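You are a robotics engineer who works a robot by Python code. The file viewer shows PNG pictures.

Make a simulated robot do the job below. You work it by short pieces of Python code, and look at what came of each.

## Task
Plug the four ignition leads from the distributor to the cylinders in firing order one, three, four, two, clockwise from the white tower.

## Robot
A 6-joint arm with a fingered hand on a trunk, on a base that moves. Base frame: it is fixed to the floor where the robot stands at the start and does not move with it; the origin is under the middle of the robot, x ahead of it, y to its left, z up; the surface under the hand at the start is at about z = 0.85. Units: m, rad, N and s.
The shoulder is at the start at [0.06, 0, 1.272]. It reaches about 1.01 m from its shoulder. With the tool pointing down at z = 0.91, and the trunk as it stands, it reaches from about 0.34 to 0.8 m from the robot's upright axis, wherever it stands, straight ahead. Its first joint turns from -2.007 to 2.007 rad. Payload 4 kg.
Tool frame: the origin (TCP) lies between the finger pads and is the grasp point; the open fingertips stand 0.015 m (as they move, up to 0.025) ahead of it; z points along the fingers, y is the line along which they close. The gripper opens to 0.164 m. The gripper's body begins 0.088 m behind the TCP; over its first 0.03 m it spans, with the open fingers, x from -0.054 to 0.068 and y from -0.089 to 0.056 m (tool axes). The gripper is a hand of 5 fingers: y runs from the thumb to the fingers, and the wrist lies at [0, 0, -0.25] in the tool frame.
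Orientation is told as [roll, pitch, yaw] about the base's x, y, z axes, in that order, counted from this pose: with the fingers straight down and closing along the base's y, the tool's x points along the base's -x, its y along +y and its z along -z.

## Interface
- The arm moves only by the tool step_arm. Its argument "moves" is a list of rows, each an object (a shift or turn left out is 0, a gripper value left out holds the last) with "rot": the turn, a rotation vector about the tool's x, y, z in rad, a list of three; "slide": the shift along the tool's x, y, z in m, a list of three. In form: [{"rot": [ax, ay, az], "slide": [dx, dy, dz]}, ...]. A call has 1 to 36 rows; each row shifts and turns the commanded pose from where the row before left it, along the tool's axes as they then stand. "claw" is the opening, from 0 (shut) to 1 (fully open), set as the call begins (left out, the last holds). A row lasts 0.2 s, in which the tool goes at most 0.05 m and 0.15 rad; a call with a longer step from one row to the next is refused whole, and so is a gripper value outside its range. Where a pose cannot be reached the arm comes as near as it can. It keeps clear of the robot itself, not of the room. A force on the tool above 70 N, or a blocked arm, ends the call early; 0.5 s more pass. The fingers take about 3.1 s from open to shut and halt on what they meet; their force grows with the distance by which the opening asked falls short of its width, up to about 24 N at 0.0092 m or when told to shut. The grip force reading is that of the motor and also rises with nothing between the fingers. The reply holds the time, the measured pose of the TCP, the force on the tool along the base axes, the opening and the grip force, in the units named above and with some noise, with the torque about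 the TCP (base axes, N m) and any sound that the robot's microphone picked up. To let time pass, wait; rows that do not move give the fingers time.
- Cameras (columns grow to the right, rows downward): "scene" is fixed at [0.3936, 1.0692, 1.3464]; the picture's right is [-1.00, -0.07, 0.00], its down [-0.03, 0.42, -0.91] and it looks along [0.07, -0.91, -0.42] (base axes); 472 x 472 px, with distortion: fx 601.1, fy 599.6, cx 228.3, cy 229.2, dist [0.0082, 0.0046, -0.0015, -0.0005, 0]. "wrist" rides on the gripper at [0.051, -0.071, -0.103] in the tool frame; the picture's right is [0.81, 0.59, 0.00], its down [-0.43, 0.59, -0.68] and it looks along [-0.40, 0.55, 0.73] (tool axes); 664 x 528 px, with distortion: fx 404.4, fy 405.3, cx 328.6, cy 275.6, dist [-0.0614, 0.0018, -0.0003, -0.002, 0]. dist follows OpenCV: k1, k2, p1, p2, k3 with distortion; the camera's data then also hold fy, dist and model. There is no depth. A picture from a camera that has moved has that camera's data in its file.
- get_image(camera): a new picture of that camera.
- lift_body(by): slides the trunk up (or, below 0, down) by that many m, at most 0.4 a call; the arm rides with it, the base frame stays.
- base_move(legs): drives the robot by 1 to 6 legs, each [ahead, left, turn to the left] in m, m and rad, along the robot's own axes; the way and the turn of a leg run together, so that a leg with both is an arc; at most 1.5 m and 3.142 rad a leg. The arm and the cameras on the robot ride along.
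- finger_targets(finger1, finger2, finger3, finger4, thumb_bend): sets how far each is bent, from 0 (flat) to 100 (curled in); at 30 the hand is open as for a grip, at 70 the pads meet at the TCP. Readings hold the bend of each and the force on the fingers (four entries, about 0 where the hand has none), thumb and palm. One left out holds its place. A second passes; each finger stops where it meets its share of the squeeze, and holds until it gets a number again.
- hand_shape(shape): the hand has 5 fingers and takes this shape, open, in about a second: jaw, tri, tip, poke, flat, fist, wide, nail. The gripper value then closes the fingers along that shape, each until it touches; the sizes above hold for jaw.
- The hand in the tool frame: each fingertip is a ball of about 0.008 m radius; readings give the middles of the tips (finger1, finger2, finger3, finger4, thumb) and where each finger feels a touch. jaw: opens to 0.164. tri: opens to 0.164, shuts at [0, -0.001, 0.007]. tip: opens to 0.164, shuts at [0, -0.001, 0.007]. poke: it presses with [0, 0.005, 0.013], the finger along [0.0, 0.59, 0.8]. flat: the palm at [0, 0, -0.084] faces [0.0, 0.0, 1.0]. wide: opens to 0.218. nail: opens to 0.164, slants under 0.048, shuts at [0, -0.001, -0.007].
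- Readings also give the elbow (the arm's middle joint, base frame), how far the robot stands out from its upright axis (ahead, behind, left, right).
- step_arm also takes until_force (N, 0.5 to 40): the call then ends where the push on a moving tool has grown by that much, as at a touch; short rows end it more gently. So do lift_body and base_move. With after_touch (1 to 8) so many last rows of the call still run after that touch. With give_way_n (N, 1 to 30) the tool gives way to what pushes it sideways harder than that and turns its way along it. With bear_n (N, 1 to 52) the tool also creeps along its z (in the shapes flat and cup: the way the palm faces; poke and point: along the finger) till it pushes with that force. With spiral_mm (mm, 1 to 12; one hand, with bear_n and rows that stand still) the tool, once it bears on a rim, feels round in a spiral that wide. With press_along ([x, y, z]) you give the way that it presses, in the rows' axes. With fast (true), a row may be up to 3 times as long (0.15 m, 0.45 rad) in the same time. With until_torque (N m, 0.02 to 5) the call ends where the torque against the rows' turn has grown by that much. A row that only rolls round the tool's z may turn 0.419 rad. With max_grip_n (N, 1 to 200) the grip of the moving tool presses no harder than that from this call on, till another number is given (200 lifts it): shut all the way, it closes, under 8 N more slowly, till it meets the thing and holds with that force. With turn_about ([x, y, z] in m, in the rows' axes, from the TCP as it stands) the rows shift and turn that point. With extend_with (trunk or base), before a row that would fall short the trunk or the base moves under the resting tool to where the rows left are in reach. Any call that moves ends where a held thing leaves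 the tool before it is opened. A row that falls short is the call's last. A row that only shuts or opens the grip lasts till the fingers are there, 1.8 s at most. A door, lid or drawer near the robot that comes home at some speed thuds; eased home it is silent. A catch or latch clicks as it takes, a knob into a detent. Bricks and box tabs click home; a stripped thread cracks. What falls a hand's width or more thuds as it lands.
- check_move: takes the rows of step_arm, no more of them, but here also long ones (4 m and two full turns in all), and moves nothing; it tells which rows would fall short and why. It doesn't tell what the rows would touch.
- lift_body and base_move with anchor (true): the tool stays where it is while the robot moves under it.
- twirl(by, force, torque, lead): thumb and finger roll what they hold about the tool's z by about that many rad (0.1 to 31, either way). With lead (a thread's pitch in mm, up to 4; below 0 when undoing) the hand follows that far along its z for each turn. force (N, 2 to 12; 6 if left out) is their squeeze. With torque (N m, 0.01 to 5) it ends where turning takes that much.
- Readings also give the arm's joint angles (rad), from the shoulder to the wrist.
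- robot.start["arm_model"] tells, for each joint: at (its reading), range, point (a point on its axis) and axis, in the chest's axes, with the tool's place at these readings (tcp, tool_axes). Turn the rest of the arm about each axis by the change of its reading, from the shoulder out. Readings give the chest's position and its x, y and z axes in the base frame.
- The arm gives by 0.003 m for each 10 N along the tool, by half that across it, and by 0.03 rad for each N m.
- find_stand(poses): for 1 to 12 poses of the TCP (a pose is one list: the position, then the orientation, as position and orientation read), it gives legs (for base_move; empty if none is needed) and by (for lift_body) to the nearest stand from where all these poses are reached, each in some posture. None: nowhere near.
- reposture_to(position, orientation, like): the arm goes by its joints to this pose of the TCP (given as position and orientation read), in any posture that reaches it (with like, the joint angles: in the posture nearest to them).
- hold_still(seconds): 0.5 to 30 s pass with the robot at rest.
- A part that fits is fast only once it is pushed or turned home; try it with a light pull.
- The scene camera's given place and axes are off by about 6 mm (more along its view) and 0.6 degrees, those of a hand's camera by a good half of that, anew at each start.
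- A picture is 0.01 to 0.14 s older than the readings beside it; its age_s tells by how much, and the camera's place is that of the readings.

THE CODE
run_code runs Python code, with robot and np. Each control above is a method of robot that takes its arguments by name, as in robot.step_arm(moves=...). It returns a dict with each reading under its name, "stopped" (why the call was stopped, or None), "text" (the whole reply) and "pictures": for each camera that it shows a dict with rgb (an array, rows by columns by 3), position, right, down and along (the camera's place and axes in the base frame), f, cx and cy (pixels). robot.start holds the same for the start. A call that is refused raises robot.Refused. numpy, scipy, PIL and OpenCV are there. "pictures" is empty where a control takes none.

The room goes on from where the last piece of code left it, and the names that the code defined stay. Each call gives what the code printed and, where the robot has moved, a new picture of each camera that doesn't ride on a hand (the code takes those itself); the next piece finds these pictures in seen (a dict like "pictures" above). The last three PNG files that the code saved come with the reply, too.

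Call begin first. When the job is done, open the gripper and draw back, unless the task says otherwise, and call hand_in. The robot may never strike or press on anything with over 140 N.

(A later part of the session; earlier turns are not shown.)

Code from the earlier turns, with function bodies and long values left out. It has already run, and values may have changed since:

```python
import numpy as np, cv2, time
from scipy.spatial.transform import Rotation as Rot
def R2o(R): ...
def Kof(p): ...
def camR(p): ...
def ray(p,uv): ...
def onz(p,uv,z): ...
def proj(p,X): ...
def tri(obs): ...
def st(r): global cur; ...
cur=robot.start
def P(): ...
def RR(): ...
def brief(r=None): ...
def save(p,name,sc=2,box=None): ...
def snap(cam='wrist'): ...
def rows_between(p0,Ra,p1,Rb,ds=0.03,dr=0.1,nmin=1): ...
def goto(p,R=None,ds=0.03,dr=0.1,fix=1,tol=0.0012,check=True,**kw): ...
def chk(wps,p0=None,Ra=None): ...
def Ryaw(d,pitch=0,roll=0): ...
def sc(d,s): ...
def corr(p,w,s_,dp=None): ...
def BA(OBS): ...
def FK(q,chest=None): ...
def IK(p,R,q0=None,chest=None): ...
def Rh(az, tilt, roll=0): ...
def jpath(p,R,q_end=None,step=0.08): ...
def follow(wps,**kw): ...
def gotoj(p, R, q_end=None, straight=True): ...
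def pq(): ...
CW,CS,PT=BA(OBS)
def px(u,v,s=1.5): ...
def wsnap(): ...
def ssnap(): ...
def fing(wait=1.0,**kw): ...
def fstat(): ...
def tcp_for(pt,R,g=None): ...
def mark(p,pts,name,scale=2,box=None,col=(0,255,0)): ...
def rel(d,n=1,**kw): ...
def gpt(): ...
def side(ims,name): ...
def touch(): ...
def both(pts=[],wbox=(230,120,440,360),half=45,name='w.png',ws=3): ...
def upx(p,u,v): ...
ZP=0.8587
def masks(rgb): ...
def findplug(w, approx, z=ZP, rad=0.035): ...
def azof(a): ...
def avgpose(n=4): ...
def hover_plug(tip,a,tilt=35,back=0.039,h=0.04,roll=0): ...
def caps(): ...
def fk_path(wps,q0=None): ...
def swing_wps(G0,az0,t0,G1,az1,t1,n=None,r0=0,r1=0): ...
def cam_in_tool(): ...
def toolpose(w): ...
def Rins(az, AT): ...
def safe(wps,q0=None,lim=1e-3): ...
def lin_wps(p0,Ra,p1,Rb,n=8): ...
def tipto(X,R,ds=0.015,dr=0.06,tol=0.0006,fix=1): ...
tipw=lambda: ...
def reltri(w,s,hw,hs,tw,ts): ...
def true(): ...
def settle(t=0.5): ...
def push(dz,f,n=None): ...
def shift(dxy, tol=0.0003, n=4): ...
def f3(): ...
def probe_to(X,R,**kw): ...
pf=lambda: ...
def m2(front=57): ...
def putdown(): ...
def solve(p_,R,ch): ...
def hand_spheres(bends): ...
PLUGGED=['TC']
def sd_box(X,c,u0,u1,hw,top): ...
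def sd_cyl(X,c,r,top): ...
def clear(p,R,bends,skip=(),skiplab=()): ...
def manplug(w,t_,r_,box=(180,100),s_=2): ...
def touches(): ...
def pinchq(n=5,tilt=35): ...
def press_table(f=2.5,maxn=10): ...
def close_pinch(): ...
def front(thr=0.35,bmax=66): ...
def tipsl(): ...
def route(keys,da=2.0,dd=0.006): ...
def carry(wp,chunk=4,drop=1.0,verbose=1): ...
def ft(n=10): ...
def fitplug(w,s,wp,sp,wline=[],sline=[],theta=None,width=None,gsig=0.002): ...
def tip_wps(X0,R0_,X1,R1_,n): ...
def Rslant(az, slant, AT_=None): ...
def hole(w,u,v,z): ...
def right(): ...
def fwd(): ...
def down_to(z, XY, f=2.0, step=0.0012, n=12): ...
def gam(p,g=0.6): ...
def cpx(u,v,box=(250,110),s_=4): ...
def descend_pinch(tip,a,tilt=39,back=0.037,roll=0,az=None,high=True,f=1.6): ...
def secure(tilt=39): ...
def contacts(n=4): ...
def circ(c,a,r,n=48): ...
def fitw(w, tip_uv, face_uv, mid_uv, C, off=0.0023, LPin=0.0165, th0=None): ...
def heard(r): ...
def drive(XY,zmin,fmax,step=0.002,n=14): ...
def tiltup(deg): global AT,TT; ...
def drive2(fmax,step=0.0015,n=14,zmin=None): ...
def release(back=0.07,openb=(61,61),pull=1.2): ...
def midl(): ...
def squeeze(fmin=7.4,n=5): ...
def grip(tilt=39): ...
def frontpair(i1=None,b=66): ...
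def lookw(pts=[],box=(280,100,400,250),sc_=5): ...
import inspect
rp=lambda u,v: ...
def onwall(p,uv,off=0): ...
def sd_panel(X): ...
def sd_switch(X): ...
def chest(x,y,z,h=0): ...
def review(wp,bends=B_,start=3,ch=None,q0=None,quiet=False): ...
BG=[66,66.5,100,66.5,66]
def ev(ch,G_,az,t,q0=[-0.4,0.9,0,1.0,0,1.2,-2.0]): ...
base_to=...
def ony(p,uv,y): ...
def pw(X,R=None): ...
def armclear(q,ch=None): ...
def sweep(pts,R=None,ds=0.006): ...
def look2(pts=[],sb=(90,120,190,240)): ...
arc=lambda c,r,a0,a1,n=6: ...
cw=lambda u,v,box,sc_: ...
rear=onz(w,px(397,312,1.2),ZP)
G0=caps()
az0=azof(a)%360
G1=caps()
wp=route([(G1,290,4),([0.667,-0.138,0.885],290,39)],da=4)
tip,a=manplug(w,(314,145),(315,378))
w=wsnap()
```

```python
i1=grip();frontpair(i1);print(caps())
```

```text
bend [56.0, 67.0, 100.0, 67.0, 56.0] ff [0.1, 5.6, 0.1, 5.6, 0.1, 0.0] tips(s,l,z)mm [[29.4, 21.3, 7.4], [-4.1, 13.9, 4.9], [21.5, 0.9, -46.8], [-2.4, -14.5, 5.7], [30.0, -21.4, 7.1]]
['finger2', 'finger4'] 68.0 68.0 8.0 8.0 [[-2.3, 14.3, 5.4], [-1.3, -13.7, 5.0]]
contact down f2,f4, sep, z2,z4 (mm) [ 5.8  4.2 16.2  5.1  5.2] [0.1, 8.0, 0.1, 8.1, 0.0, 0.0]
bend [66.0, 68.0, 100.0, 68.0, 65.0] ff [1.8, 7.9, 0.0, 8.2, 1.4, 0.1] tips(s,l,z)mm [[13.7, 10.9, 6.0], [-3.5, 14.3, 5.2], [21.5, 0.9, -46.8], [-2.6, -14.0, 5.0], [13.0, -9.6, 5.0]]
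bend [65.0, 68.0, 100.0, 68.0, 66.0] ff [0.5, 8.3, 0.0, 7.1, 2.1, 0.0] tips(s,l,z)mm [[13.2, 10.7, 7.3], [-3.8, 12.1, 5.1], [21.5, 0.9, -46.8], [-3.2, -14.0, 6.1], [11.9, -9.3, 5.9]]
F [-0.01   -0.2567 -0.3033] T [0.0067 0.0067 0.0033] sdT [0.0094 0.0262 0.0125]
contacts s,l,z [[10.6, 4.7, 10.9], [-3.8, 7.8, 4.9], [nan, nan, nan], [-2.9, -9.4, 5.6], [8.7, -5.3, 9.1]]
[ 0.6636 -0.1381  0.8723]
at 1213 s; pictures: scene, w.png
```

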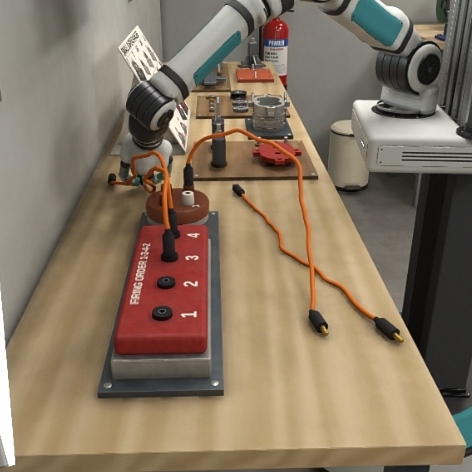

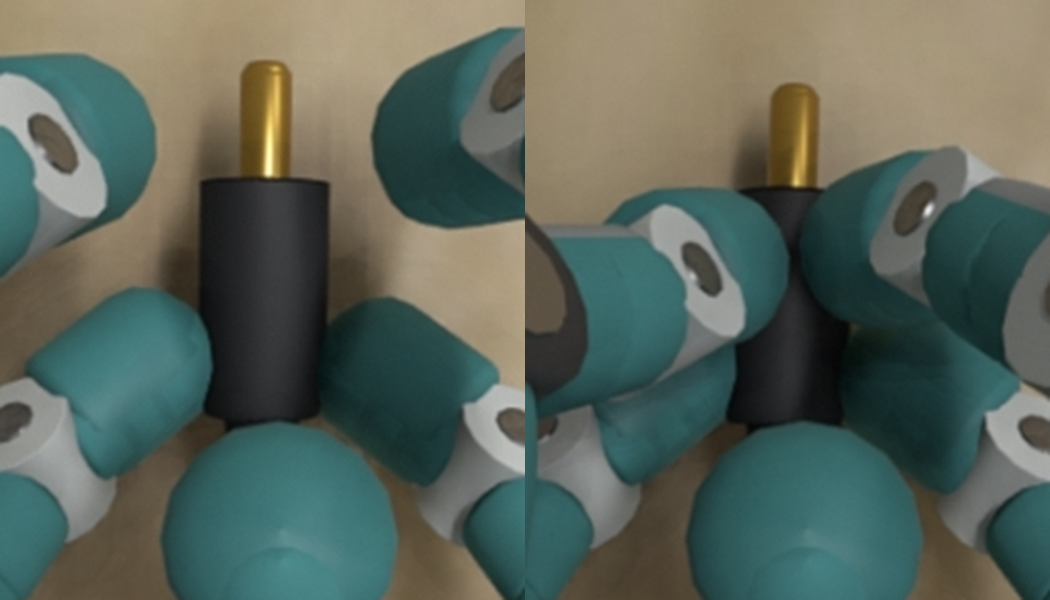

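```python
w=wsnap();w['box']=(230,120,440,360);w['sc']=2.5;w['off']=0
C=contacts();TT,AT=fitw(w,(794-525,82),(794-525,187),(788-525,400),C)
def scan(wp,ch,q0=None):
    q=np.array(cur['joint angles'] if q0 is None else q0,float);o=[]
    for p_,R_ in wp:
        q,e=IK(np.array(p_),R_,q,ch);o.append([e*1000,q[5],q[3],armclear(q,ch)[0]*1000,q[6]])
    return np.array(o)
keys=[(caps(),290,39),([0.662,-0.09,0.893],286,15),([0.657,-0.045,0.908],284,-15),([0.645,0.0,0.945],286,-38),([0.625,0.055,0.992],294,-44),(PT['TA']+[0,0,0.05],309,-44),(PT['TA']+[0,0,0.026],309,-40)]
kw=[(tcp_for(G_,Rh(a_,t_)),Rh(a_,t_)) for G_,a_,t_ in keys]
for st_ in [(0.02,-0.357,1.084),(0.02,-0.42,1.084),(0.04,-0.45,1.12),(0.06,-0.48,1.12),(0.05,-0.48,1.16),(0.06,-0.52,1.16),(0.05,-0.46,1.08)]:
    o=scan(kw,chest(*st_));print(st_,'e',np.round(o[:,0]).tolist(),'j6',np.round(o[:,1],2).tolist(),'pan',np.round(o[:,3]).tolist())
for p_,R_ in kw: print(clear(p_,R_,BG,skip=('TA',))[:3])
```

```text
tip(s,l,z)mm [24.6  2.  35.7] theta,phi [43.8  1.4] pinch from tip 41.2 res [ 0.  -0.   0.7 -1.   0.3 -0. ]
(0.02, -0.357, 1.084) e [0.0, 0.0, 0.0, 0.0, 0.0, 4.0, 0.0] j6 [1.24, 1.15, 1.05, 1.15, 1.31, 1.41, 1.38] pan [89.0, 36.0, 18.0, 20.0, 3.0, 11.0, 21.0]
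(0.02, -0.42, 1.084) e [0.0, 0.0, 0.0, 0.0, 0.0, 6.0, 0.0] j6 [1.35, 1.25, 1.09, 1.13, 1.29, 1.41, 1.41] pan [100.0, 45.0, 24.0, 26.0, 11.0, 21.0, 32.0]
(0.04, -0.45, 1.12) e [0.0, 0.0, 0.0, 0.0, 0.0, 0.0, 0.0] j6 [1.35, 1.21, 1.01, 1.05, 1.21, 1.38, 1.33] pan [92.0, 36.0, 14.0, 13.0, -1.0, 12.0, 22.0]
(0.06, -0.48, 1.12) e [0.0, 0.0, 0.0, 0.0, 0.0, 0.0, 0.0] j6 [1.39, 1.23, 0.99, 1.01, 1.17, 1.35, 1.3] pan [92.0, 36.0, 12.0, 11.0, -3.0, 11.0, 21.0]
(0.05, -0.48, 1.16) e [0.0, 0.0, 0.0, 0.0, 0.0, 0.0, 0.0] j6 [1.37, 1.2, 0.95, 0.98, 1.15, 1.33, 1.29] pan [89.0, 31.0, 7.0, 5.0, -9.0, 6.0, 16.0]
(0.06, -0.52, 1.16) e [5.0, 0.0, 0.0, 0.0, 0.0, 0.0, 0.0] j6 [1.41, 1.27, 0.98, 0.97, 1.14, 1.35, 1.31] pan [97.0, 38.0, 10.0, 8.0, -4.0, 16.0, 27.0]
(0.05, -0.46, 1.08) e [0.0, 0.0, 0.0, 0.0, 0.0, 0.0, 0.0] j6 [1.4, 1.27, 1.06, 1.07, 1.24, 1.41, 1.36] pan [99.0, 43.0, 21.0, 22.0, 8.0, 21.0, 30.0]
[(12.7, 'table', 'f4.tip'), (44.9, 'plugTC', 'wrist'), (60.0, 'cap', 'palm')]
[(33.6, 'table', 'f4.tip'), (73.9, 'plate', 'f3.1'), (74.4, 'wall', 'f4.1')]
[(42.8, 'table', 'f1.tip'), (56.9, 'wall', 'wrist'), (58.5, 'plate', 'f2.tip')]
[(40.8, 'cap', 'f2.tip'), (45.9, 'wall', 'wrist'), (51.4, 'TB', 'f2.tip')]
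[(31.8, 'wall', 'wrist'), (40.3, 'TB', 'f1.tip'), (45.8, 'plugTC', 'f2.2')]
[(9.2, 'plugTC', 'f2.1'), (25.9, 'TB', 'f1.2'), (33.7, 'wall', 'wrist')]
[(-0.7, 'plugTC', 'f2.1'), (3.7, 'TB', 'f1.2'), (20.6, 'cap', 'f1.tip')]
at 1215 s; pictures: scene
```

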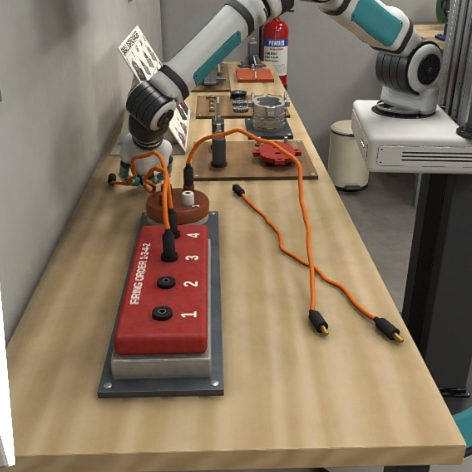

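```python
wp=route([(caps(),290,39),([0.662,-0.10,0.89],287,18)])
if review(wp,BG) and carry(wp):
    r=st(robot.lift_body(by=0.03,anchor=True));print(r['stopped'])
    base_to(0.055,-0.485,anchor=True);settle();print(caps(),cur['chest position'],cur['finger forces']);pq()
    keys=[(caps(),287,18),([0.657,-0.05,0.905],284,-15),([0.645,0.0,0.935],286,-42),([0.625,0.07,0.975],297,-48),([0.60,0.085,0.987],304,-47),(PT['TA']+[0,0,0.049],308,-46)]
    wp=route(keys);print(review(wp,BG))
w,s=look2(sb=(90,110,200,230))
```

```text
[[-0.61  0.86  1.32 -0.67  1.23 -1.62]
 [-0.59  0.85  1.32 -0.6   1.21 -1.66]
 [-0.58  0.83  1.31 -0.54  1.19 -1.7 ]
 [-0.57  0.82  1.3  -0.47  1.18 -1.74]
 [-0.55  0.81  1.3  -0.4   1.16 -1.78]
 [-0.54  0.8   1.29 -0.33  1.15 -1.81]]
IK err 0.0 j6 range [1.15 1.23] j7 [-1.81 -1.62] max step 0.034 panel,switch mm [ 42. 256.]
{'table': (19.2, 'f4.tip')}
0 [ 0.665 -0.123  0.879] [0.5, 8.2, 0.0, 7.1, 2.0] z [5.3, 6.7] sep 26.1 l -0.9
4 [ 0.664 -0.108  0.886] [0.5, 8.2, 0.1, 7.1, 2.0] z [4.9, 6.2] sep 26.1 l -0.9
8 [ 0.662 -0.099  0.889] [0.5, 8.0, 0.1, 7.1, 1.9] z [5.2, 6.4] sep 26.1 l -0.9
None
None [0.063, -0.4766, -0.004] 1223.2
[ 0.6622 -0.1     0.8903] [0.0628, -0.4775, 1.1087] [0.5, 8.1, 0.1, 7.1, 2.0, 0.0]
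q [-0.721, 0.941, 0.0, 1.1, -0.305, 1.244, -1.662]
[[-0.71  0.93  1.1  -0.27  1.23 -1.68]
 [-0.62  0.85  1.2   0.1   1.05 -1.89]
 [-0.54  0.83  1.28  0.55  0.97 -2.22]
 [-0.52  0.87  1.25  0.89  1.06 -2.48]
 [-0.57  0.98  1.    0.9   1.23 -2.46]
 [-0.64  0.99  0.94  0.83  1.34 -2.49]]
IK err 0.0 j6 range [0.97 1.34] j7 [-2.49 -1.68] max step 0.042 panel,switch mm [ 14. 220.]
{'wall': (16.9, 'wrist'), 'TB': (23.8, 'f1.tip'), 'plugTC': (8.1, 'f2.1'), 'TA': (24.5, 'f1.tip')}
True
at 1224 s; pictures: scene, w.png
```

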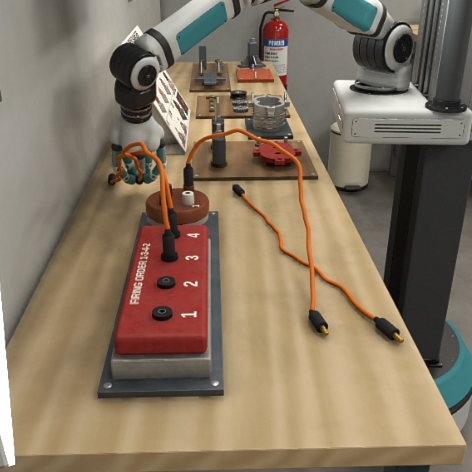

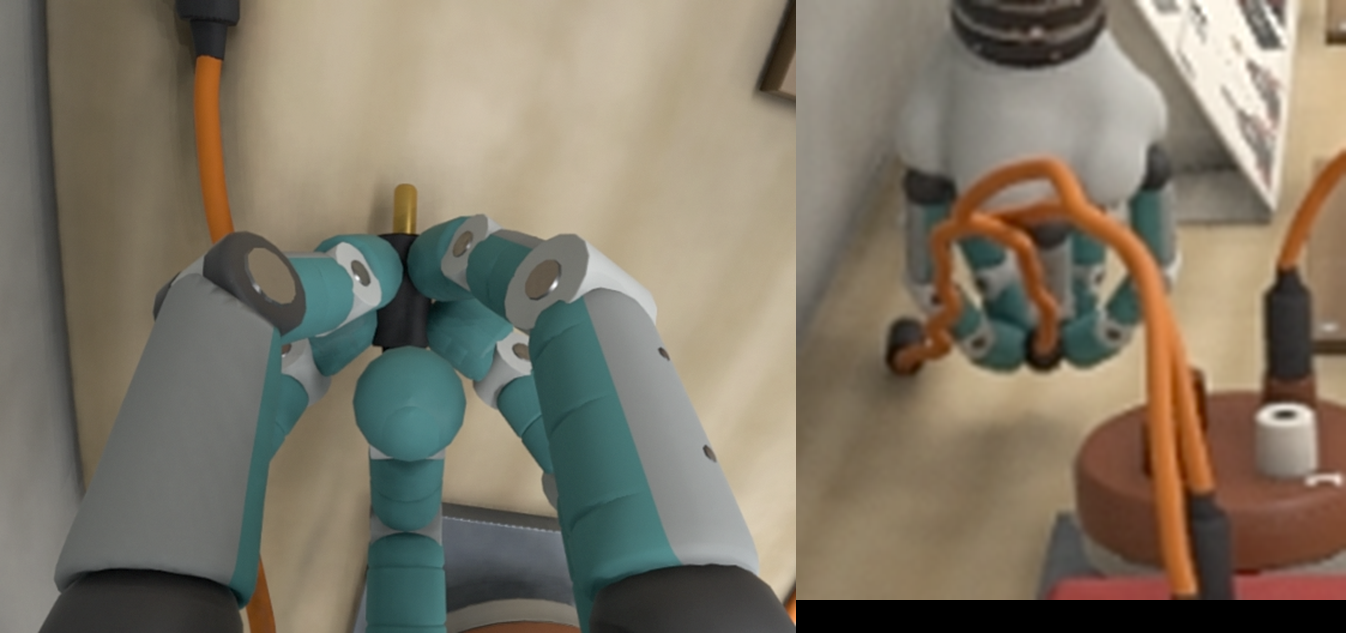

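```python
wp=route([(caps(),287,18),([0.657,-0.05,0.905],284,-15),([0.647,-0.015,0.928],286,-36)])
if review(wp,BG,quiet=True): carry(wp)
print(cur['mean force'],cur['torque'],cur['chest position'])
w,s=look2(sb=(80,90,210,230))
```

```text
IK err 0.0 j6 range [0.97 1.23] j7 [-2.4  -1.68] max step 0.042 panel,switch mm [ 14. 280.]
{}
0 [ 0.665 -0.088  0.894] [0.5, 8.2, 0.0, 7.1, 2.0] z [5.1, 5.5] sep 26.1 l -0.9
4 [ 0.663 -0.076  0.899] [0.6, 8.0, 0.0, 7.0, 2.0] z [4.8, 5.2] sep 26.1 l -0.9
8 [ 0.662 -0.065  0.902] [0.8, 8.1, 0.0, 7.1, 2.0] z [4.6, 6.5] sep 26.1 l -0.9
12 [ 0.66  -0.053  0.904] [0.8, 7.9, 0.0, 7.0, 1.9] z [4.8, 6.3] sep 26.1 l -0.9
16 [ 0.657 -0.04   0.911] [0.8, 7.9, 0.1, 7.1, 2.0] z [5.5, 6.8] sep 26.1 l -0.9
20 [ 0.652 -0.027  0.918] [0.8, 8.0, 0.0, 7.1, 2.1] z [5.0, 5.7] sep 26.1 l -0.9
24 [ 0.651 -0.015  0.928] [0.9, 7.9, 0.0, 7.2, 2.1] z [4.8, 5.7] sep 26.1 l -0.9
[-0.05, -0.35, -0.6] [-0.01, 0.01, 0.03] [0.0642, -0.4767, 1.1084]
at 1232 s; pictures: scene, w.png
```

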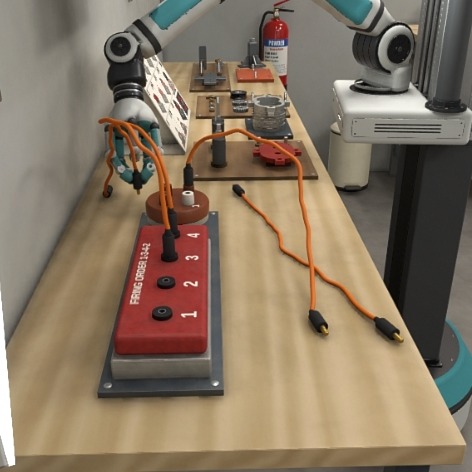

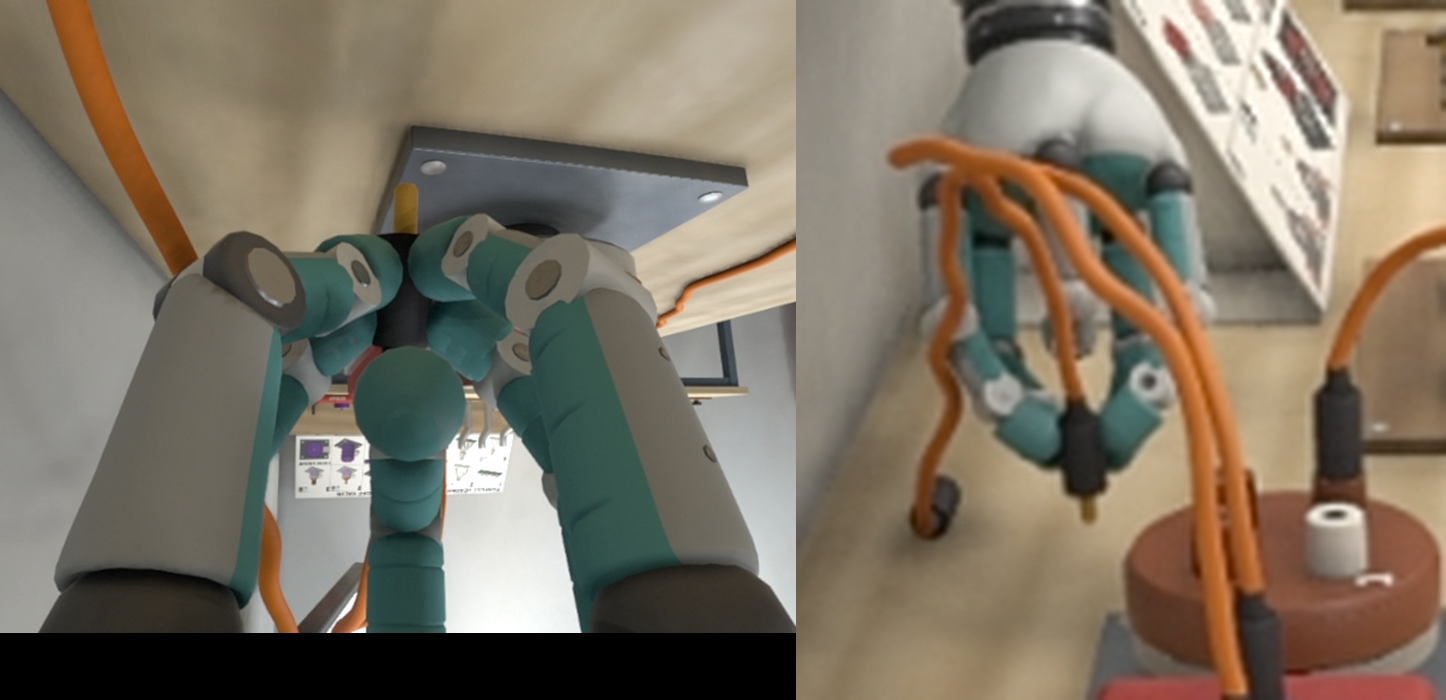

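```python
wp=route([(caps(),286,-36),([0.64,0.02,0.945],289,-45),([0.625,0.07,0.975],297,-48)])
if review(wp,BG,quiet=True): ok=carry(wp)
print(cur['mean force'],cur['torque'],cur['chest position'])
w,s=look2(sb=(80,70,210,230))
```

```text
IK err 0.0 j6 range [1.01 1.23] j7 [-2.51 -2.41] max step 0.025 panel,switch mm [ 17. 234.]
{'cap': (24.7, 'f1.tip'), 'wall': (16.9, 'wrist'), 'TB': (24.7, 'f2.tip')}
0 [0.646 0.005 0.938] [1.0, 7.9, 0.0, 7.1, 2.0] z [4.9, 6.3] sep 26.1 l -0.9
4 [0.641 0.025 0.947] [0.8, 7.8, 0.0, 7.1, 2.0] z [4.5, 5.7] sep 26.1 l -0.9
8 [0.635 0.044 0.958] [0.8, 7.9, 0.1, 7.1, 2.1] z [5.4, 6.1] sep 26.1 l -0.9
12 [0.63  0.061 0.969] [0.8, 7.9, 0.0, 7.2, 2.0] z [4.5, 6.1] sep 26.1 l -0.9
16 [0.629 0.071 0.974] [0.8, 7.8, 0.0, 7.2, 2.1] z [4.8, 6.3] sep 26.1 l -0.9
[-0.12, -0.2, -0.35] [0.02, 0.03, -0.03] [0.0643, -0.4764, 1.1084]
at 1239 s; pictures: scene, w.png
```

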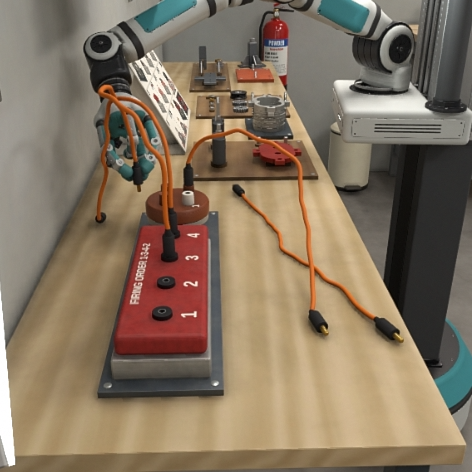

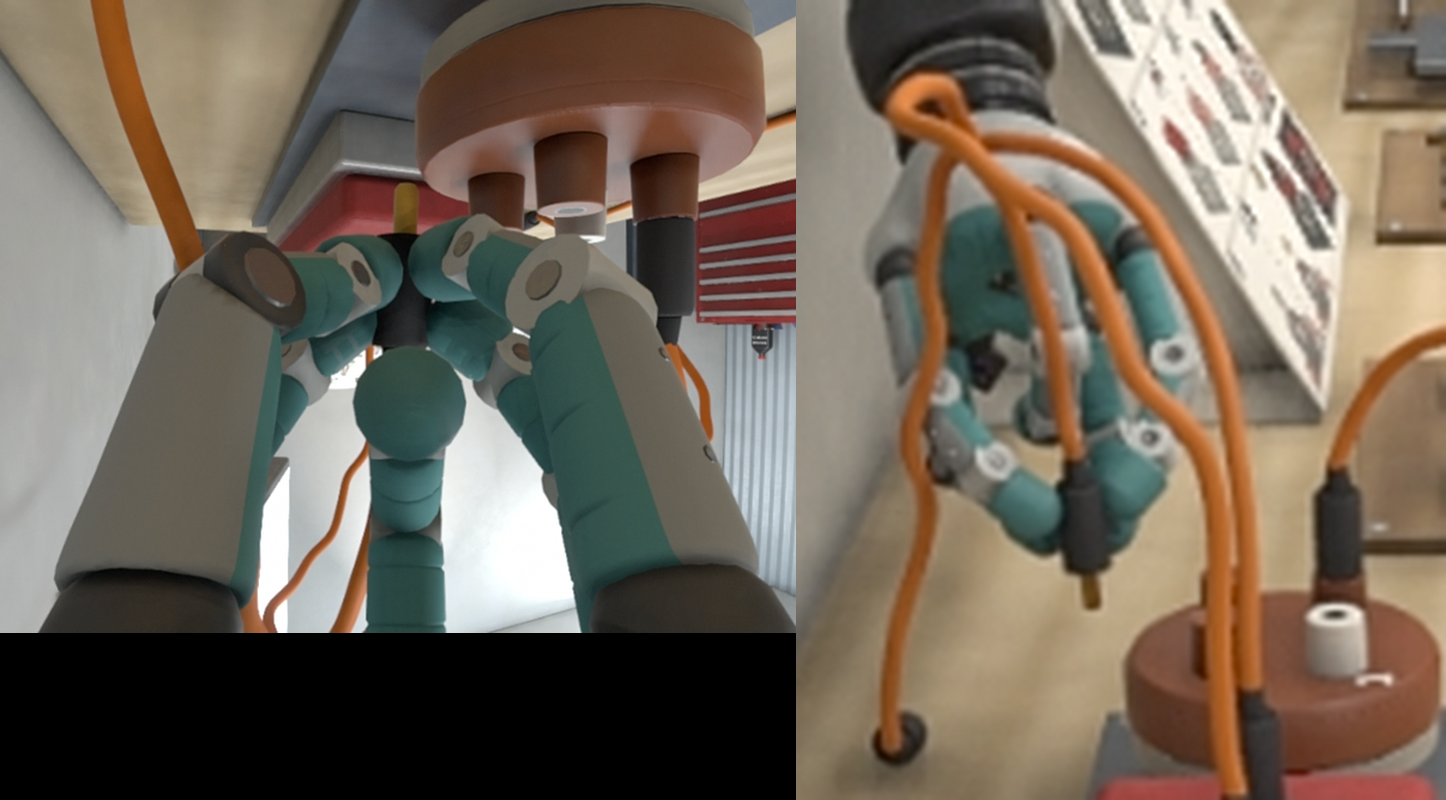

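```python
H=PT['TA'].copy()
wp=route([(caps(),297,-48),([0.60,0.085,0.988],304,-47),(PT['TA']+[0,0,0.050],308,-46)])
if review(wp,BG,quiet=True): ok=carry(wp)
print(cur['mean force'],cur['torque'],cur['chest position'],tipw()-H);pq()
w,s=both([H,tipw()],wbox=(270,60,400,280),ws=3.27)
```

```text
IK err 0.0 j6 range [1.24 1.34] j7 [-2.49 -2.46] max step 0.016 panel,switch mm [ 14. 219.]
{'wall': (18.3, 'wrist'), 'TB': (23.9, 'f1.tip'), 'plugTC': (8.7, 'f2.1')}
0 [0.613 0.081 0.984] [0.7, 7.8, 0.0, 7.2, 2.0] z [6.1, 6.3] sep 26.1 l -0.9
4 [0.597 0.088 0.987] [0.6, 7.9, 0.0, 7.3, 2.0] z [5.1, 6.7] sep 26.1 l -0.9
8 [0.581 0.091 0.989] [0.5, 8.0, 0.1, 7.4, 1.8] z [4.2, 6.5] sep 26.1 l -0.9
[0.05, -0.62, -0.64] [-0.01, 0.01, -0.04] [0.0631, -0.4774, 1.1081] [ 0.0013 -0.      0.0081]
q [-0.637, 0.998, 0.0, 0.923, 0.831, 1.353, -2.482]
at 1243 s; pictures: scene, w.png
```

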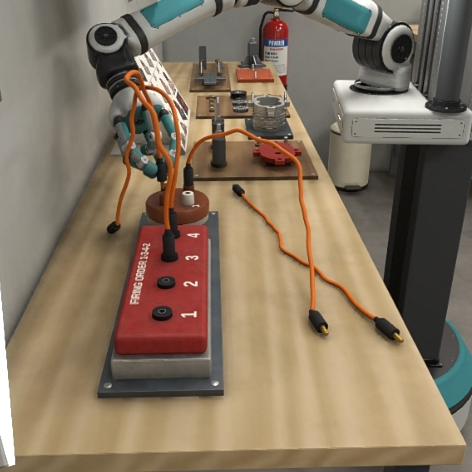

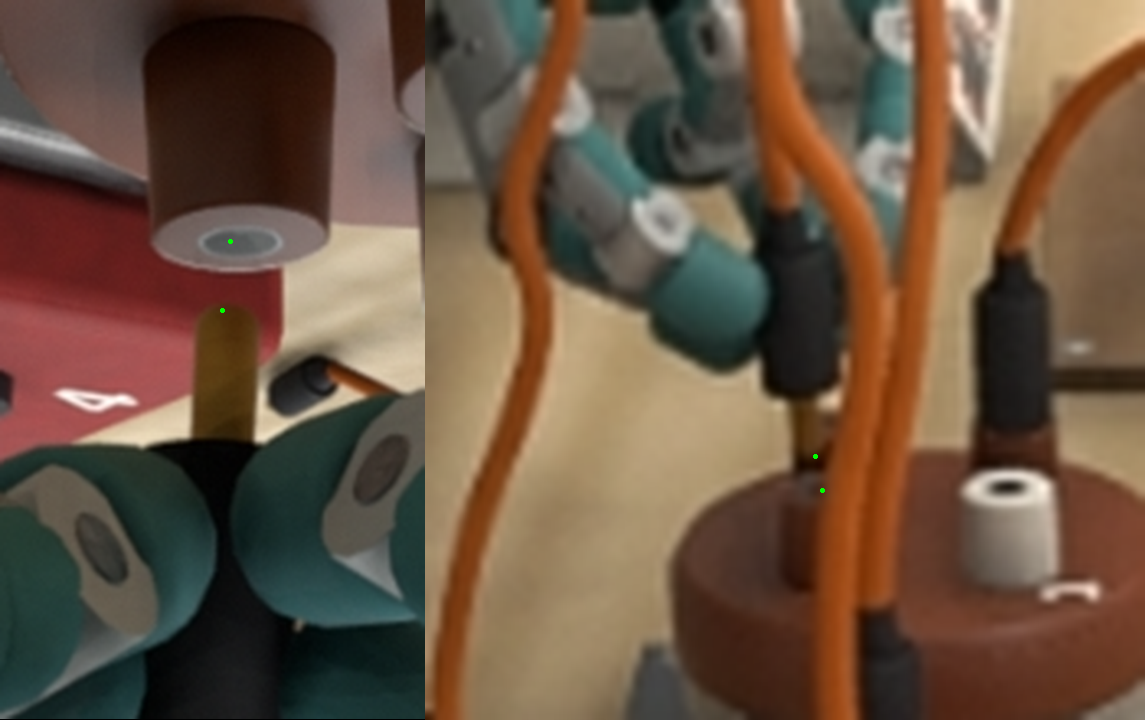

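```python
C=contacts();TT,AT=fitw(w,(226,303),(222,439),(211,700),C)
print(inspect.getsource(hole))
o_,d_=ray(w,upx(w,241,242));Hw=o_+d_*((H-o_)@d_);print('hole by wrist',np.round((Hw-H)*1000,1),right(),fwd())
R=Rins(308,AT);print(np.degrees(np.linalg.norm(Rot.from_matrix(R@RR().T).as_rotvec())))
H2=np.r_[Hw[:2],H[2]]
wp=tip_wps(tipw(),RR(),H2+[0,0,0.004],R,4)
if review(wp,BG,0,quiet=True): carry(wp)
shift(H2);print(np.round((tipw()-H2)*1000,1),RR()@AT)
w,s=both([H2,tipw()],wbox=(290,100,380,220),ws=6,half=25)
```

```text
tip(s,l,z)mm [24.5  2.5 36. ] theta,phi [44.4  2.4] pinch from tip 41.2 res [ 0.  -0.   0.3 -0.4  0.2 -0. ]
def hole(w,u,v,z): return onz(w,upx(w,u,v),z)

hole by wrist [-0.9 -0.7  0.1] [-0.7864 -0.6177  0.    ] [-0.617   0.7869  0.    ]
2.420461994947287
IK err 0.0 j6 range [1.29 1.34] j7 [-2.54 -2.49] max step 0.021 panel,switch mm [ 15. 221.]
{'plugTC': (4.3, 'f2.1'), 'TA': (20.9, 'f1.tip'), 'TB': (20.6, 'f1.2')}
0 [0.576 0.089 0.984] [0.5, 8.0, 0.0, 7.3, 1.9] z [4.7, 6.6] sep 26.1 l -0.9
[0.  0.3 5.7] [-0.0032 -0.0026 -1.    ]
at 1251 s; pictures: scene, w.png
```

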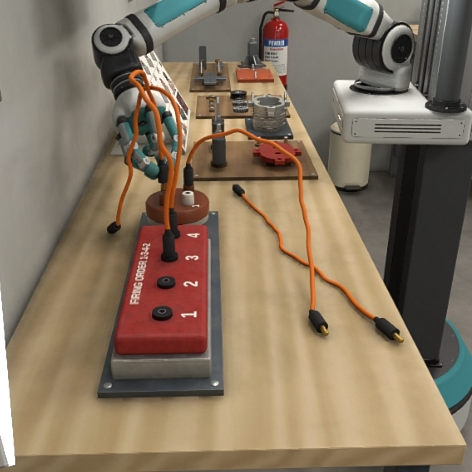

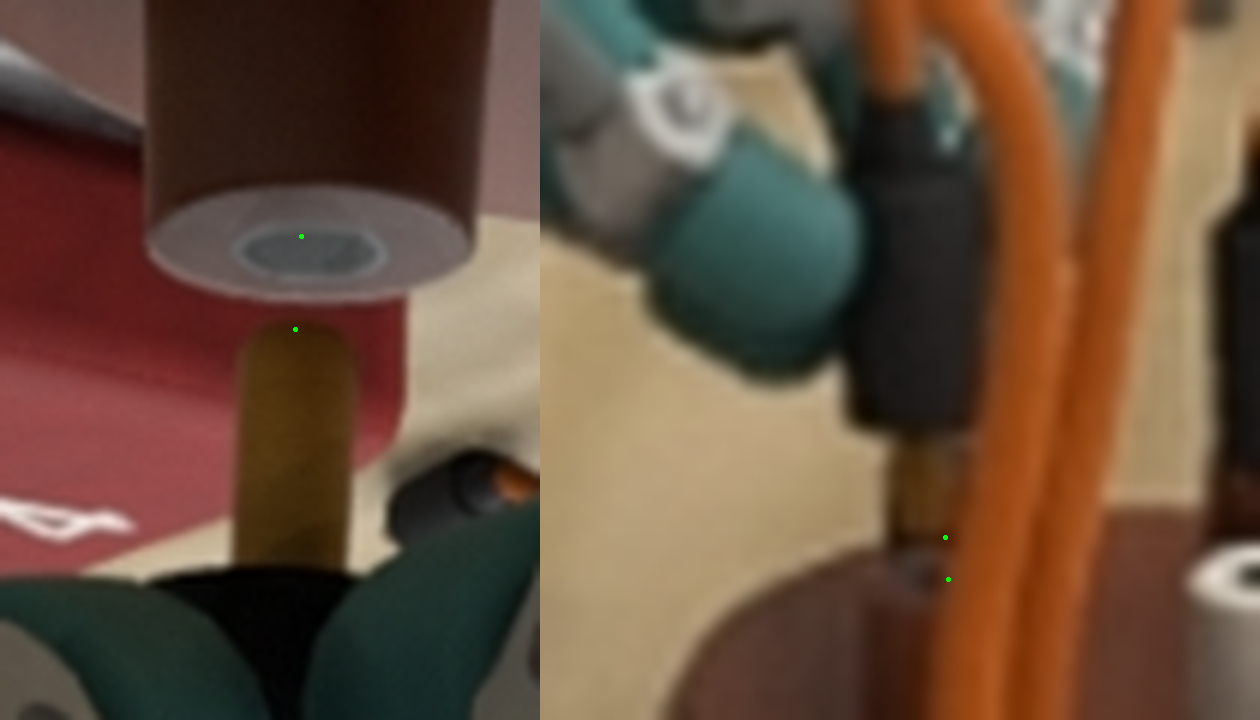

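```python
zh=0.9385
X0=tipw()+right()*0.0007+fwd()*0.0011
shift(X0);down_to(zh-0.005,X0,f=1.5)
w,s=both([],wbox=(290,100,380,220),ws=6,half=25)
```

```text
depth -3.3 xy [-1.  -1.4] F [0.38, -0.28, -0.35] [0.6, 7.9, 0.0, 7.3, 1.9] []
depth -2.2 xy [0.5 1.3] F [0.67, -0.31, -0.64] [0.4, 8.0, 0.0, 7.3, 1.9] []
depth -1.0 xy [ 1.8 -0.7] F [0.11, -0.4, -0.57] [0.6, 7.9, 0.1, 7.3, 1.9] []
depth 0.5 xy [-1.1 -0. ] F [0.28, -0.68, -0.57] [0.4, 7.9, 0.1, 7.2, 1.8] []
depth 2.7 xy [0.6 1.6] F [0.26, 0.03, -0.65] [0.6, 7.9, 0.0, 7.3, 1.8] []
depth 3.1 xy [-0.7 -0.2] F [0.15, -0.17, -0.11] [0.4, 8.0, 0.0, 7.5, 2.0] []
depth 4.3 xy [-1.7  0.1] F [0.4, 0.17, 0.03] [0.4, 8.0, 0.1, 7.6, 2.2] []
depth 4.6 xy [-1.3  0.1] F [0.62, 0.19, -0.14] [0.3, 8.1, 0.1, 7.6, 2.0] []
depth 4.8 xy [ 1.5 -0.9] F [-0.21, -0.41, 1.64] [0.4, 8.5, 0.1, 7.8, 1.5] []
at 1266 s; pictures: scene, w.png
```

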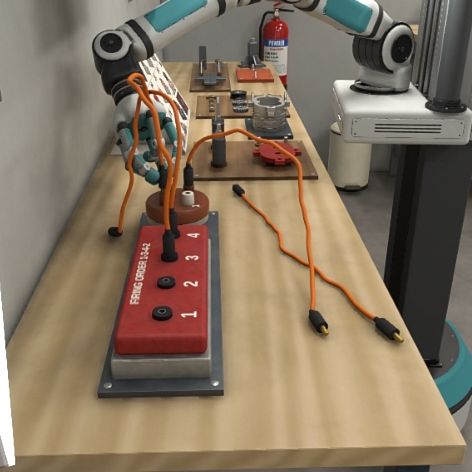

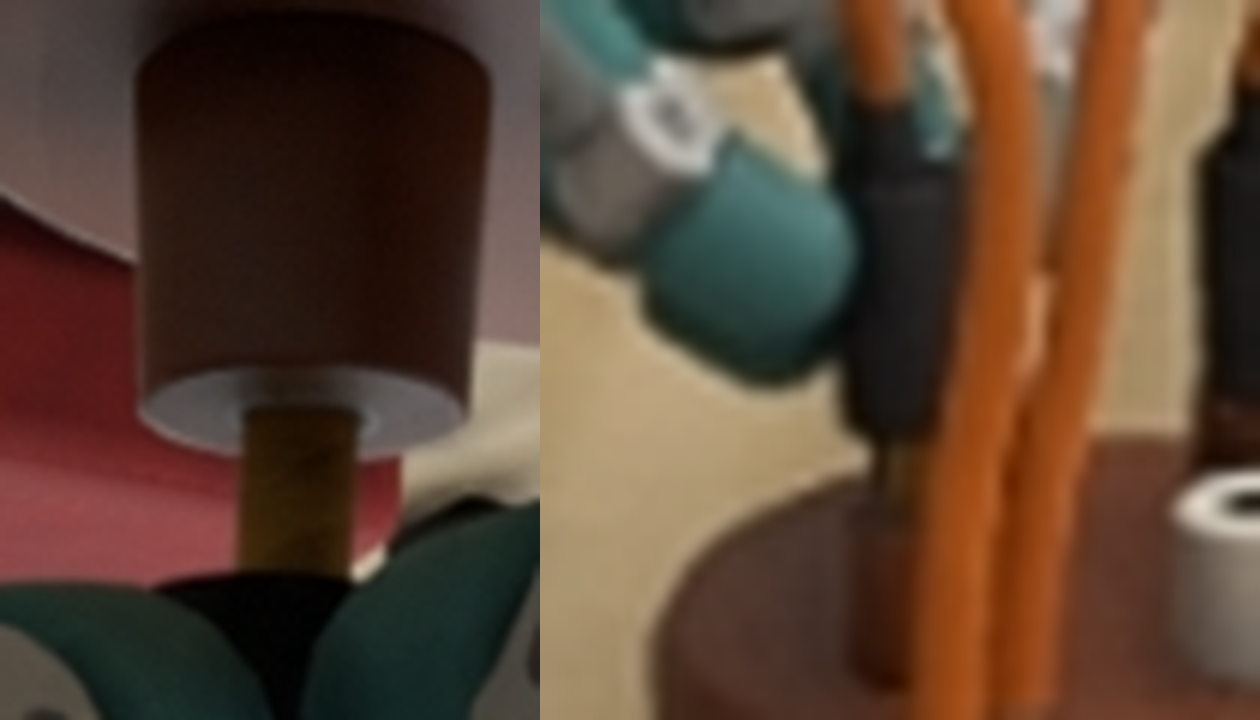

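```python
ok=drive2(7,step=0.002,n=4,zmin=zh-0.0095)
if not ok:
    fing(finger1=64.5,thumb_bend=64.5,wait=0.5);true()
    print('panel',armclear(np.array(cur['joint angles'])))
    tiltup(4)
    print('panel',armclear(np.array(cur['joint angles'])))
    ok=drive2(19,step=0.002,n=14,zmin=zh-0.024)
print(ok)
w,s=both([],wbox=(260,100,420,280),ws=4,half=35)
```

```text
depth 5.7 xy [0.5775 0.0875] F [0.02, 0.06, 2.6] [0.3, 8.9, 0.0, 8.4, 1.4] []
depth 7.5 xy [0.5769 0.0897] F [0.21, 0.08, 4.59] [0.3, 9.2, 0.0, 8.5, 1.2] []
depth 8.5 xy [0.5758 0.0873] F [0.8, -0.5, 5.43] [0.3, 9.4, 0.0, 8.8, 1.1] []
depth 9.5 xy [0.5756 0.0879] F [0.22, -0.17, 4.55] [0.1, 9.3, 0.1, 8.7, 1.1] []
panel (np.float64(0.024725772256286707), np.float64(0.23027159677295084))
tilted [-1.47, 0.29, 4.84] [0.0, 9.3, 0.0, 7.9, 0.0, 0.1] [ 0.0004  0.0007 -0.0023]
panel (np.float64(0.0198955862793513), np.float64(0.22891450642891775))
depth 12.3 xy [0.5764 0.0892] F [-0.4, -0.36, 6.93] [0.1, 9.3, 0.0, 9.0, 0.0] []
depth 12.7 xy [0.5761 0.0883] F [-0.53, 0.22, 9.0] [0.1, 9.8, 0.1, 9.4, 0.0] []
depth 15.0 xy [0.5767 0.0881] F [-0.95, -0.49, 10.55] [0.1, 10.3, 0.1, 9.5, 0.1] []
depth 15.1 xy [0.5762 0.0896] F [0.45, -0.02, 11.85] [0.0, 9.9, 0.0, 10.0, 0.0] []
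depth 15.6 xy [0.576  0.0894] F [0.68, -0.31, 11.89] [0.1, 9.8, 0.1, 10.3, 0.1] []
depth 19.5 xy [0.5759 0.0882] F [-0.01, 0.24, 11.53] [1.1, 9.9, 0.0, 9.6, 0.1] ['heard: snap']
True
at 1280 s; pictures: scene, w.png
```

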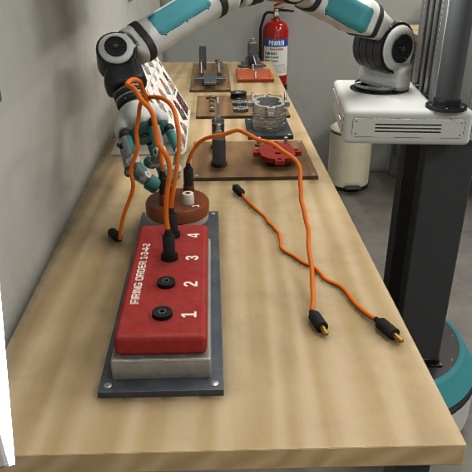

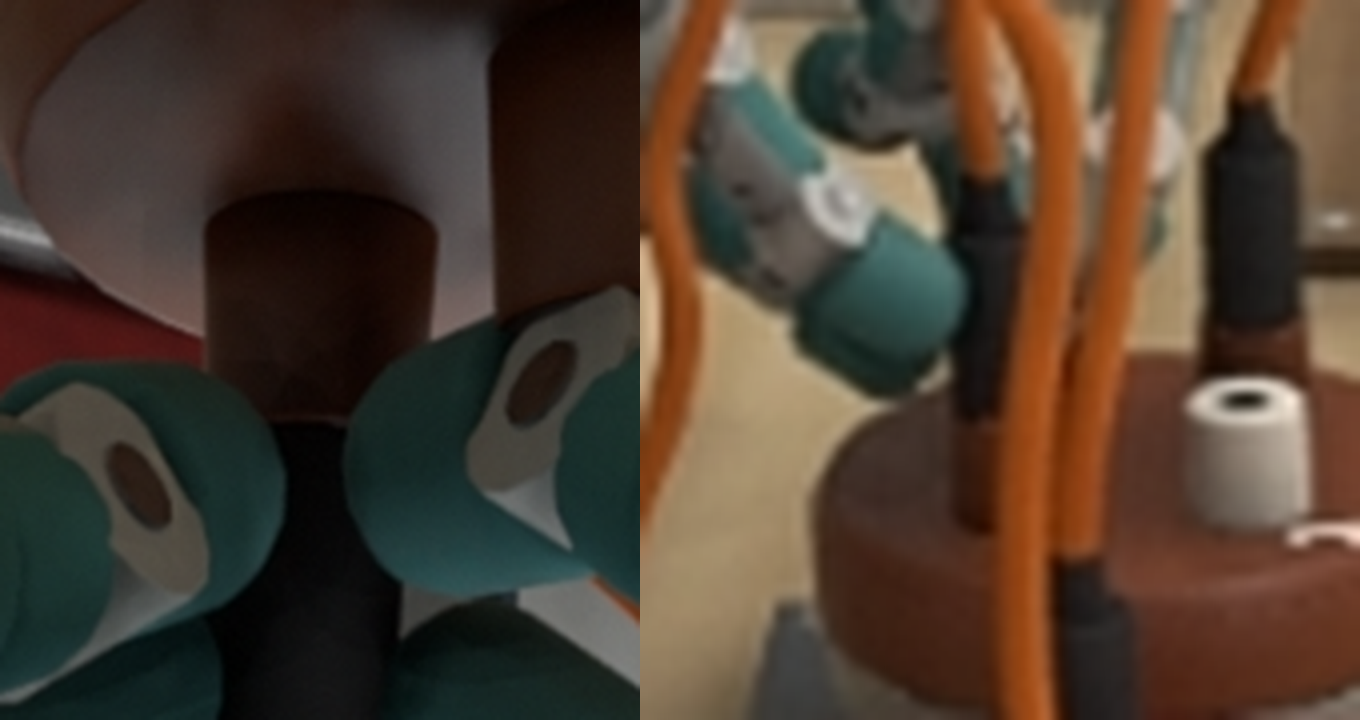

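```python
def letgo(openb=(61,61),pull=1.2):
    for i in range(12):
        F=np.array(cur['mean force'])
        if F[2]<-pull: break
        rel(np.r_[np.clip(F[:2]*0.0004,-0.0015,0.0015),0.003 if F[2]>6 else 0.0015]);settle()
    print('pull',cur['mean force'],heard(cur))
    i1=mark(gam(wsnap()),[],None,3.5,(270,130,410,280))
    fing(finger2=openb[0],finger4=openb[1],wait=0.5);true();print(cur['finger forces'],cur['mean force'])
    return i1
i1=letgo((63.5,62.5),1.5)
PLUGGED.append('TA')
r=rel(-fwd()*0.012+[0,0,0.007],4,until_force=5);print(r['stopped']);settle()
print(caps(),azof(-fwd()),np.degrees(np.arccos(-RR()[2,2])))
az1=azof(-fwd())%360;t1=-np.degrees(np.arccos(-RR()[2,2]))
wp=route([(caps(),az1,t1),([0.596,0.066,0.974],304,-44),([0.618,0.03,0.972],295,-44),([0.635,-0.01,0.95],287,-42),([0.64,-0.05,0.92],284,-35)])
if review(wp,[64.5,63.5,100,62.5,64.5],0):
    r=follow(wp,until_force=5);settle()
w=wsnap();s=ssnap()
side([i1,mark(gam(s,0.8),[],None,4,(80,50,220,270))],'w.png')
```

```text
pull [0.04, 1.16, -2.42] []
[0.0, 0.0, 0.0, 0.0, 0.1, 0.0] [0.49, -0.44, -0.51]
None
[0.5798 0.0807 0.9725] -54.17873849121067 41.59827910822869
[[-0.63  0.96  1.01  0.78  1.28 -2.47]
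 [-0.58  0.92  1.09  0.83  1.23 -2.49]
 [-0.54  0.85  1.21  0.86  1.15 -2.49]
 [-0.5   0.81  1.32  0.87  1.06 -2.49]
 [-0.48  0.78  1.39  0.83  0.99 -2.47]]
IK err 0.0 j6 range [0.95 1.28] j7 [-2.49 -2.44] max step 0.025 panel,switch mm [  8. 234.]
{'plugTC': (2.1, 'f2.1'), 'TB': (8.1, 'f1.tip'), 'plugTA': (9.9, 'f4.tip'), 'TA': (21.8, 'f5.tip')}
at 1288 s; pictures: scene, w.png
```

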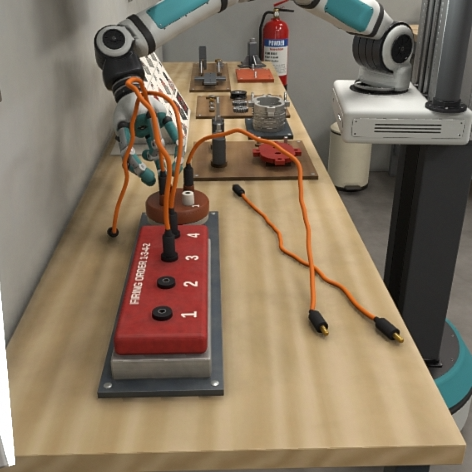

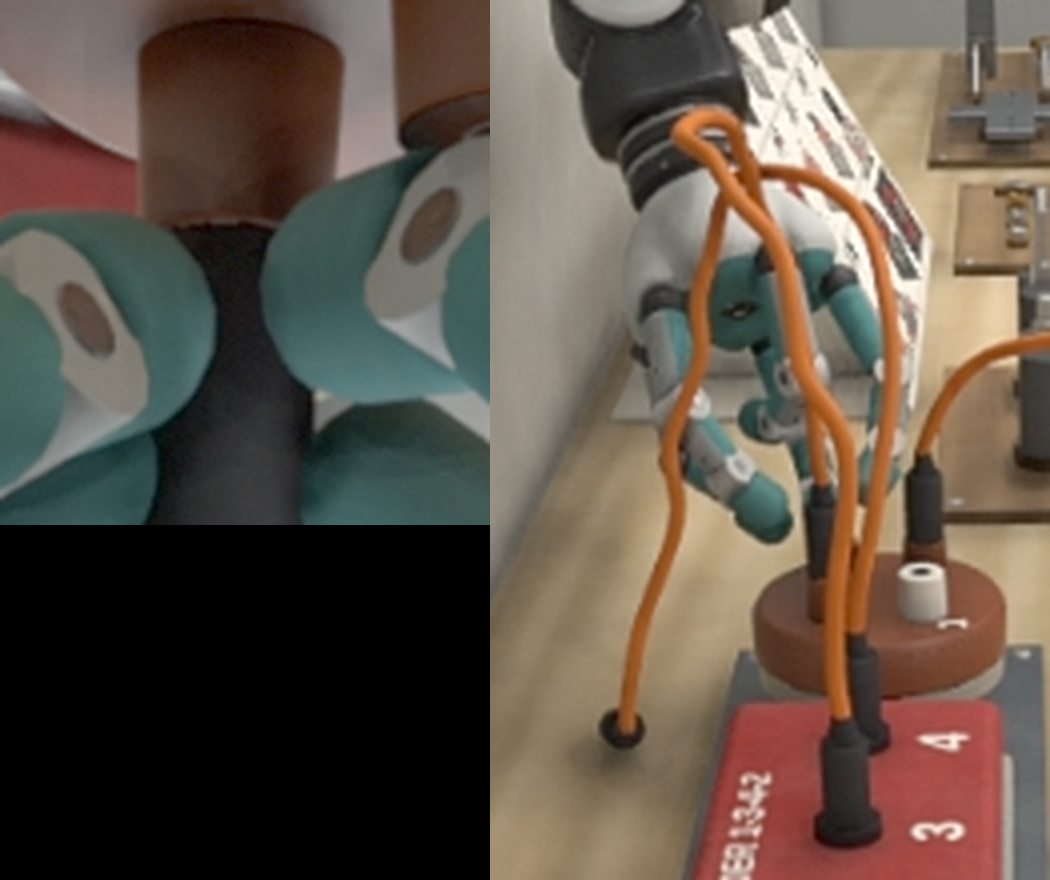

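```python
wp=route([(caps(),az1,t1),([0.596,0.068,0.973],303,-47),([0.618,0.035,0.965],295,-49),([0.635,-0.005,0.94],287,-46),([0.645,-0.05,0.915],284,-40)])
if review(wp,[64.5,63.5,100,62.5,64.5],0):
    r=follow(wp,until_force=5);settle()
    fing(finger1=45,thumb_bend=45,finger2=55,finger4=55,wait=0.5);true()
w=wsnap();s=ssnap();VC1=w
side([mark(gam(w,0.7),[],None,1.3).rotate(180),mark(gam(s,0.8),[],None,3.2,(80,50,220,270))],'w.png')
```

```text
[[-0.63  0.96  1.01  0.79  1.27 -2.47]
 [-0.57  0.94  1.08  0.89  1.25 -2.53]
 [-0.53  0.9   1.19  0.95  1.18 -2.56]
 [-0.5   0.86  1.29  0.96  1.1  -2.57]
 [-0.48  0.83  1.36  0.95  1.03 -2.57]
 [-0.45  0.81  1.4   0.9   0.99 -2.56]]
IK err 0.0 j6 range [0.97 1.28] j7 [-2.57 -2.47] max step 0.026 panel,switch mm [ 16. 235.]
{'plugTC': (2.1, 'f2.1'), 'TB': (7.0, 'f1.tip'), 'plugTA': (9.5, 'f2.tip'), 'TA': (21.2, 'f5.tip'), 'cap': (21.1, 'f1.tip')}
at 1297 s; pictures: scene, w.png
```

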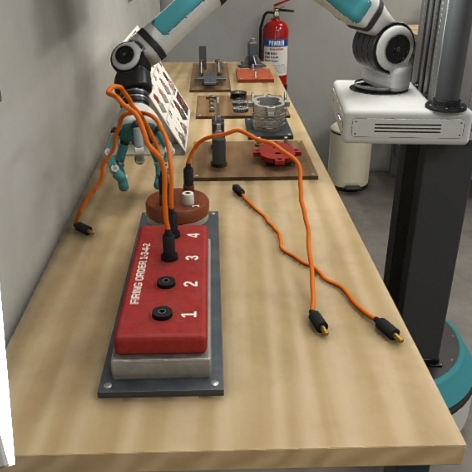

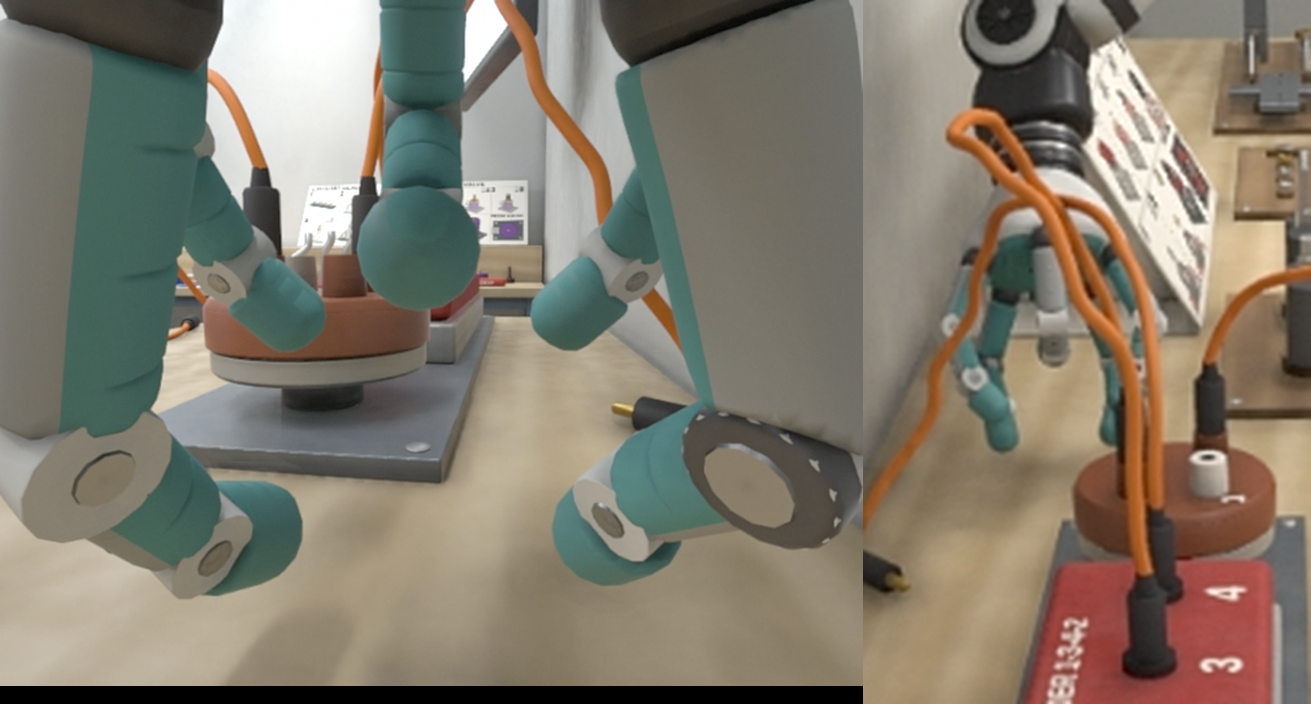

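```python
wp=route([(caps(),284,-40),([0.69,-0.06,0.93],268,-36)],da=4)
if review(wp,[45,55,100,55,45],0):
    follow(wp,until_force=5);settle()
w=wsnap();s=ssnap();VC2=w
side([mark(gam(w,0.7),[],None,1.3).rotate(180),mark(gam(s,0.8),[],None,4,(55,75,200,250))],'w.png')
```

```text
[[-0.46  0.8   1.42  0.87  0.95 -2.5 ]
 [-0.45  0.79  1.42  0.86  0.93 -2.47]
 [-0.45  0.78  1.43  0.86  0.91 -2.44]
 [-0.45  0.78  1.43  0.85  0.89 -2.42]
 [-0.45  0.77  1.43  0.85  0.88 -2.39]
 [-0.45  0.77  1.44  0.84  0.86 -2.36]
 [-0.45  0.76  1.44  0.83  0.84 -2.33]
 [-0.45  0.76  1.44  0.82  0.83 -2.29]
 [-0.44  0.75  1.44  0.81  0.81 -2.26]]
IK err 0.0 j6 range [0.81 0.95] j7 [-2.5  -2.26] max step 0.034 panel,switch mm [ 16. 350.]
{}
at 1300 s; pictures: scene, w.png
```

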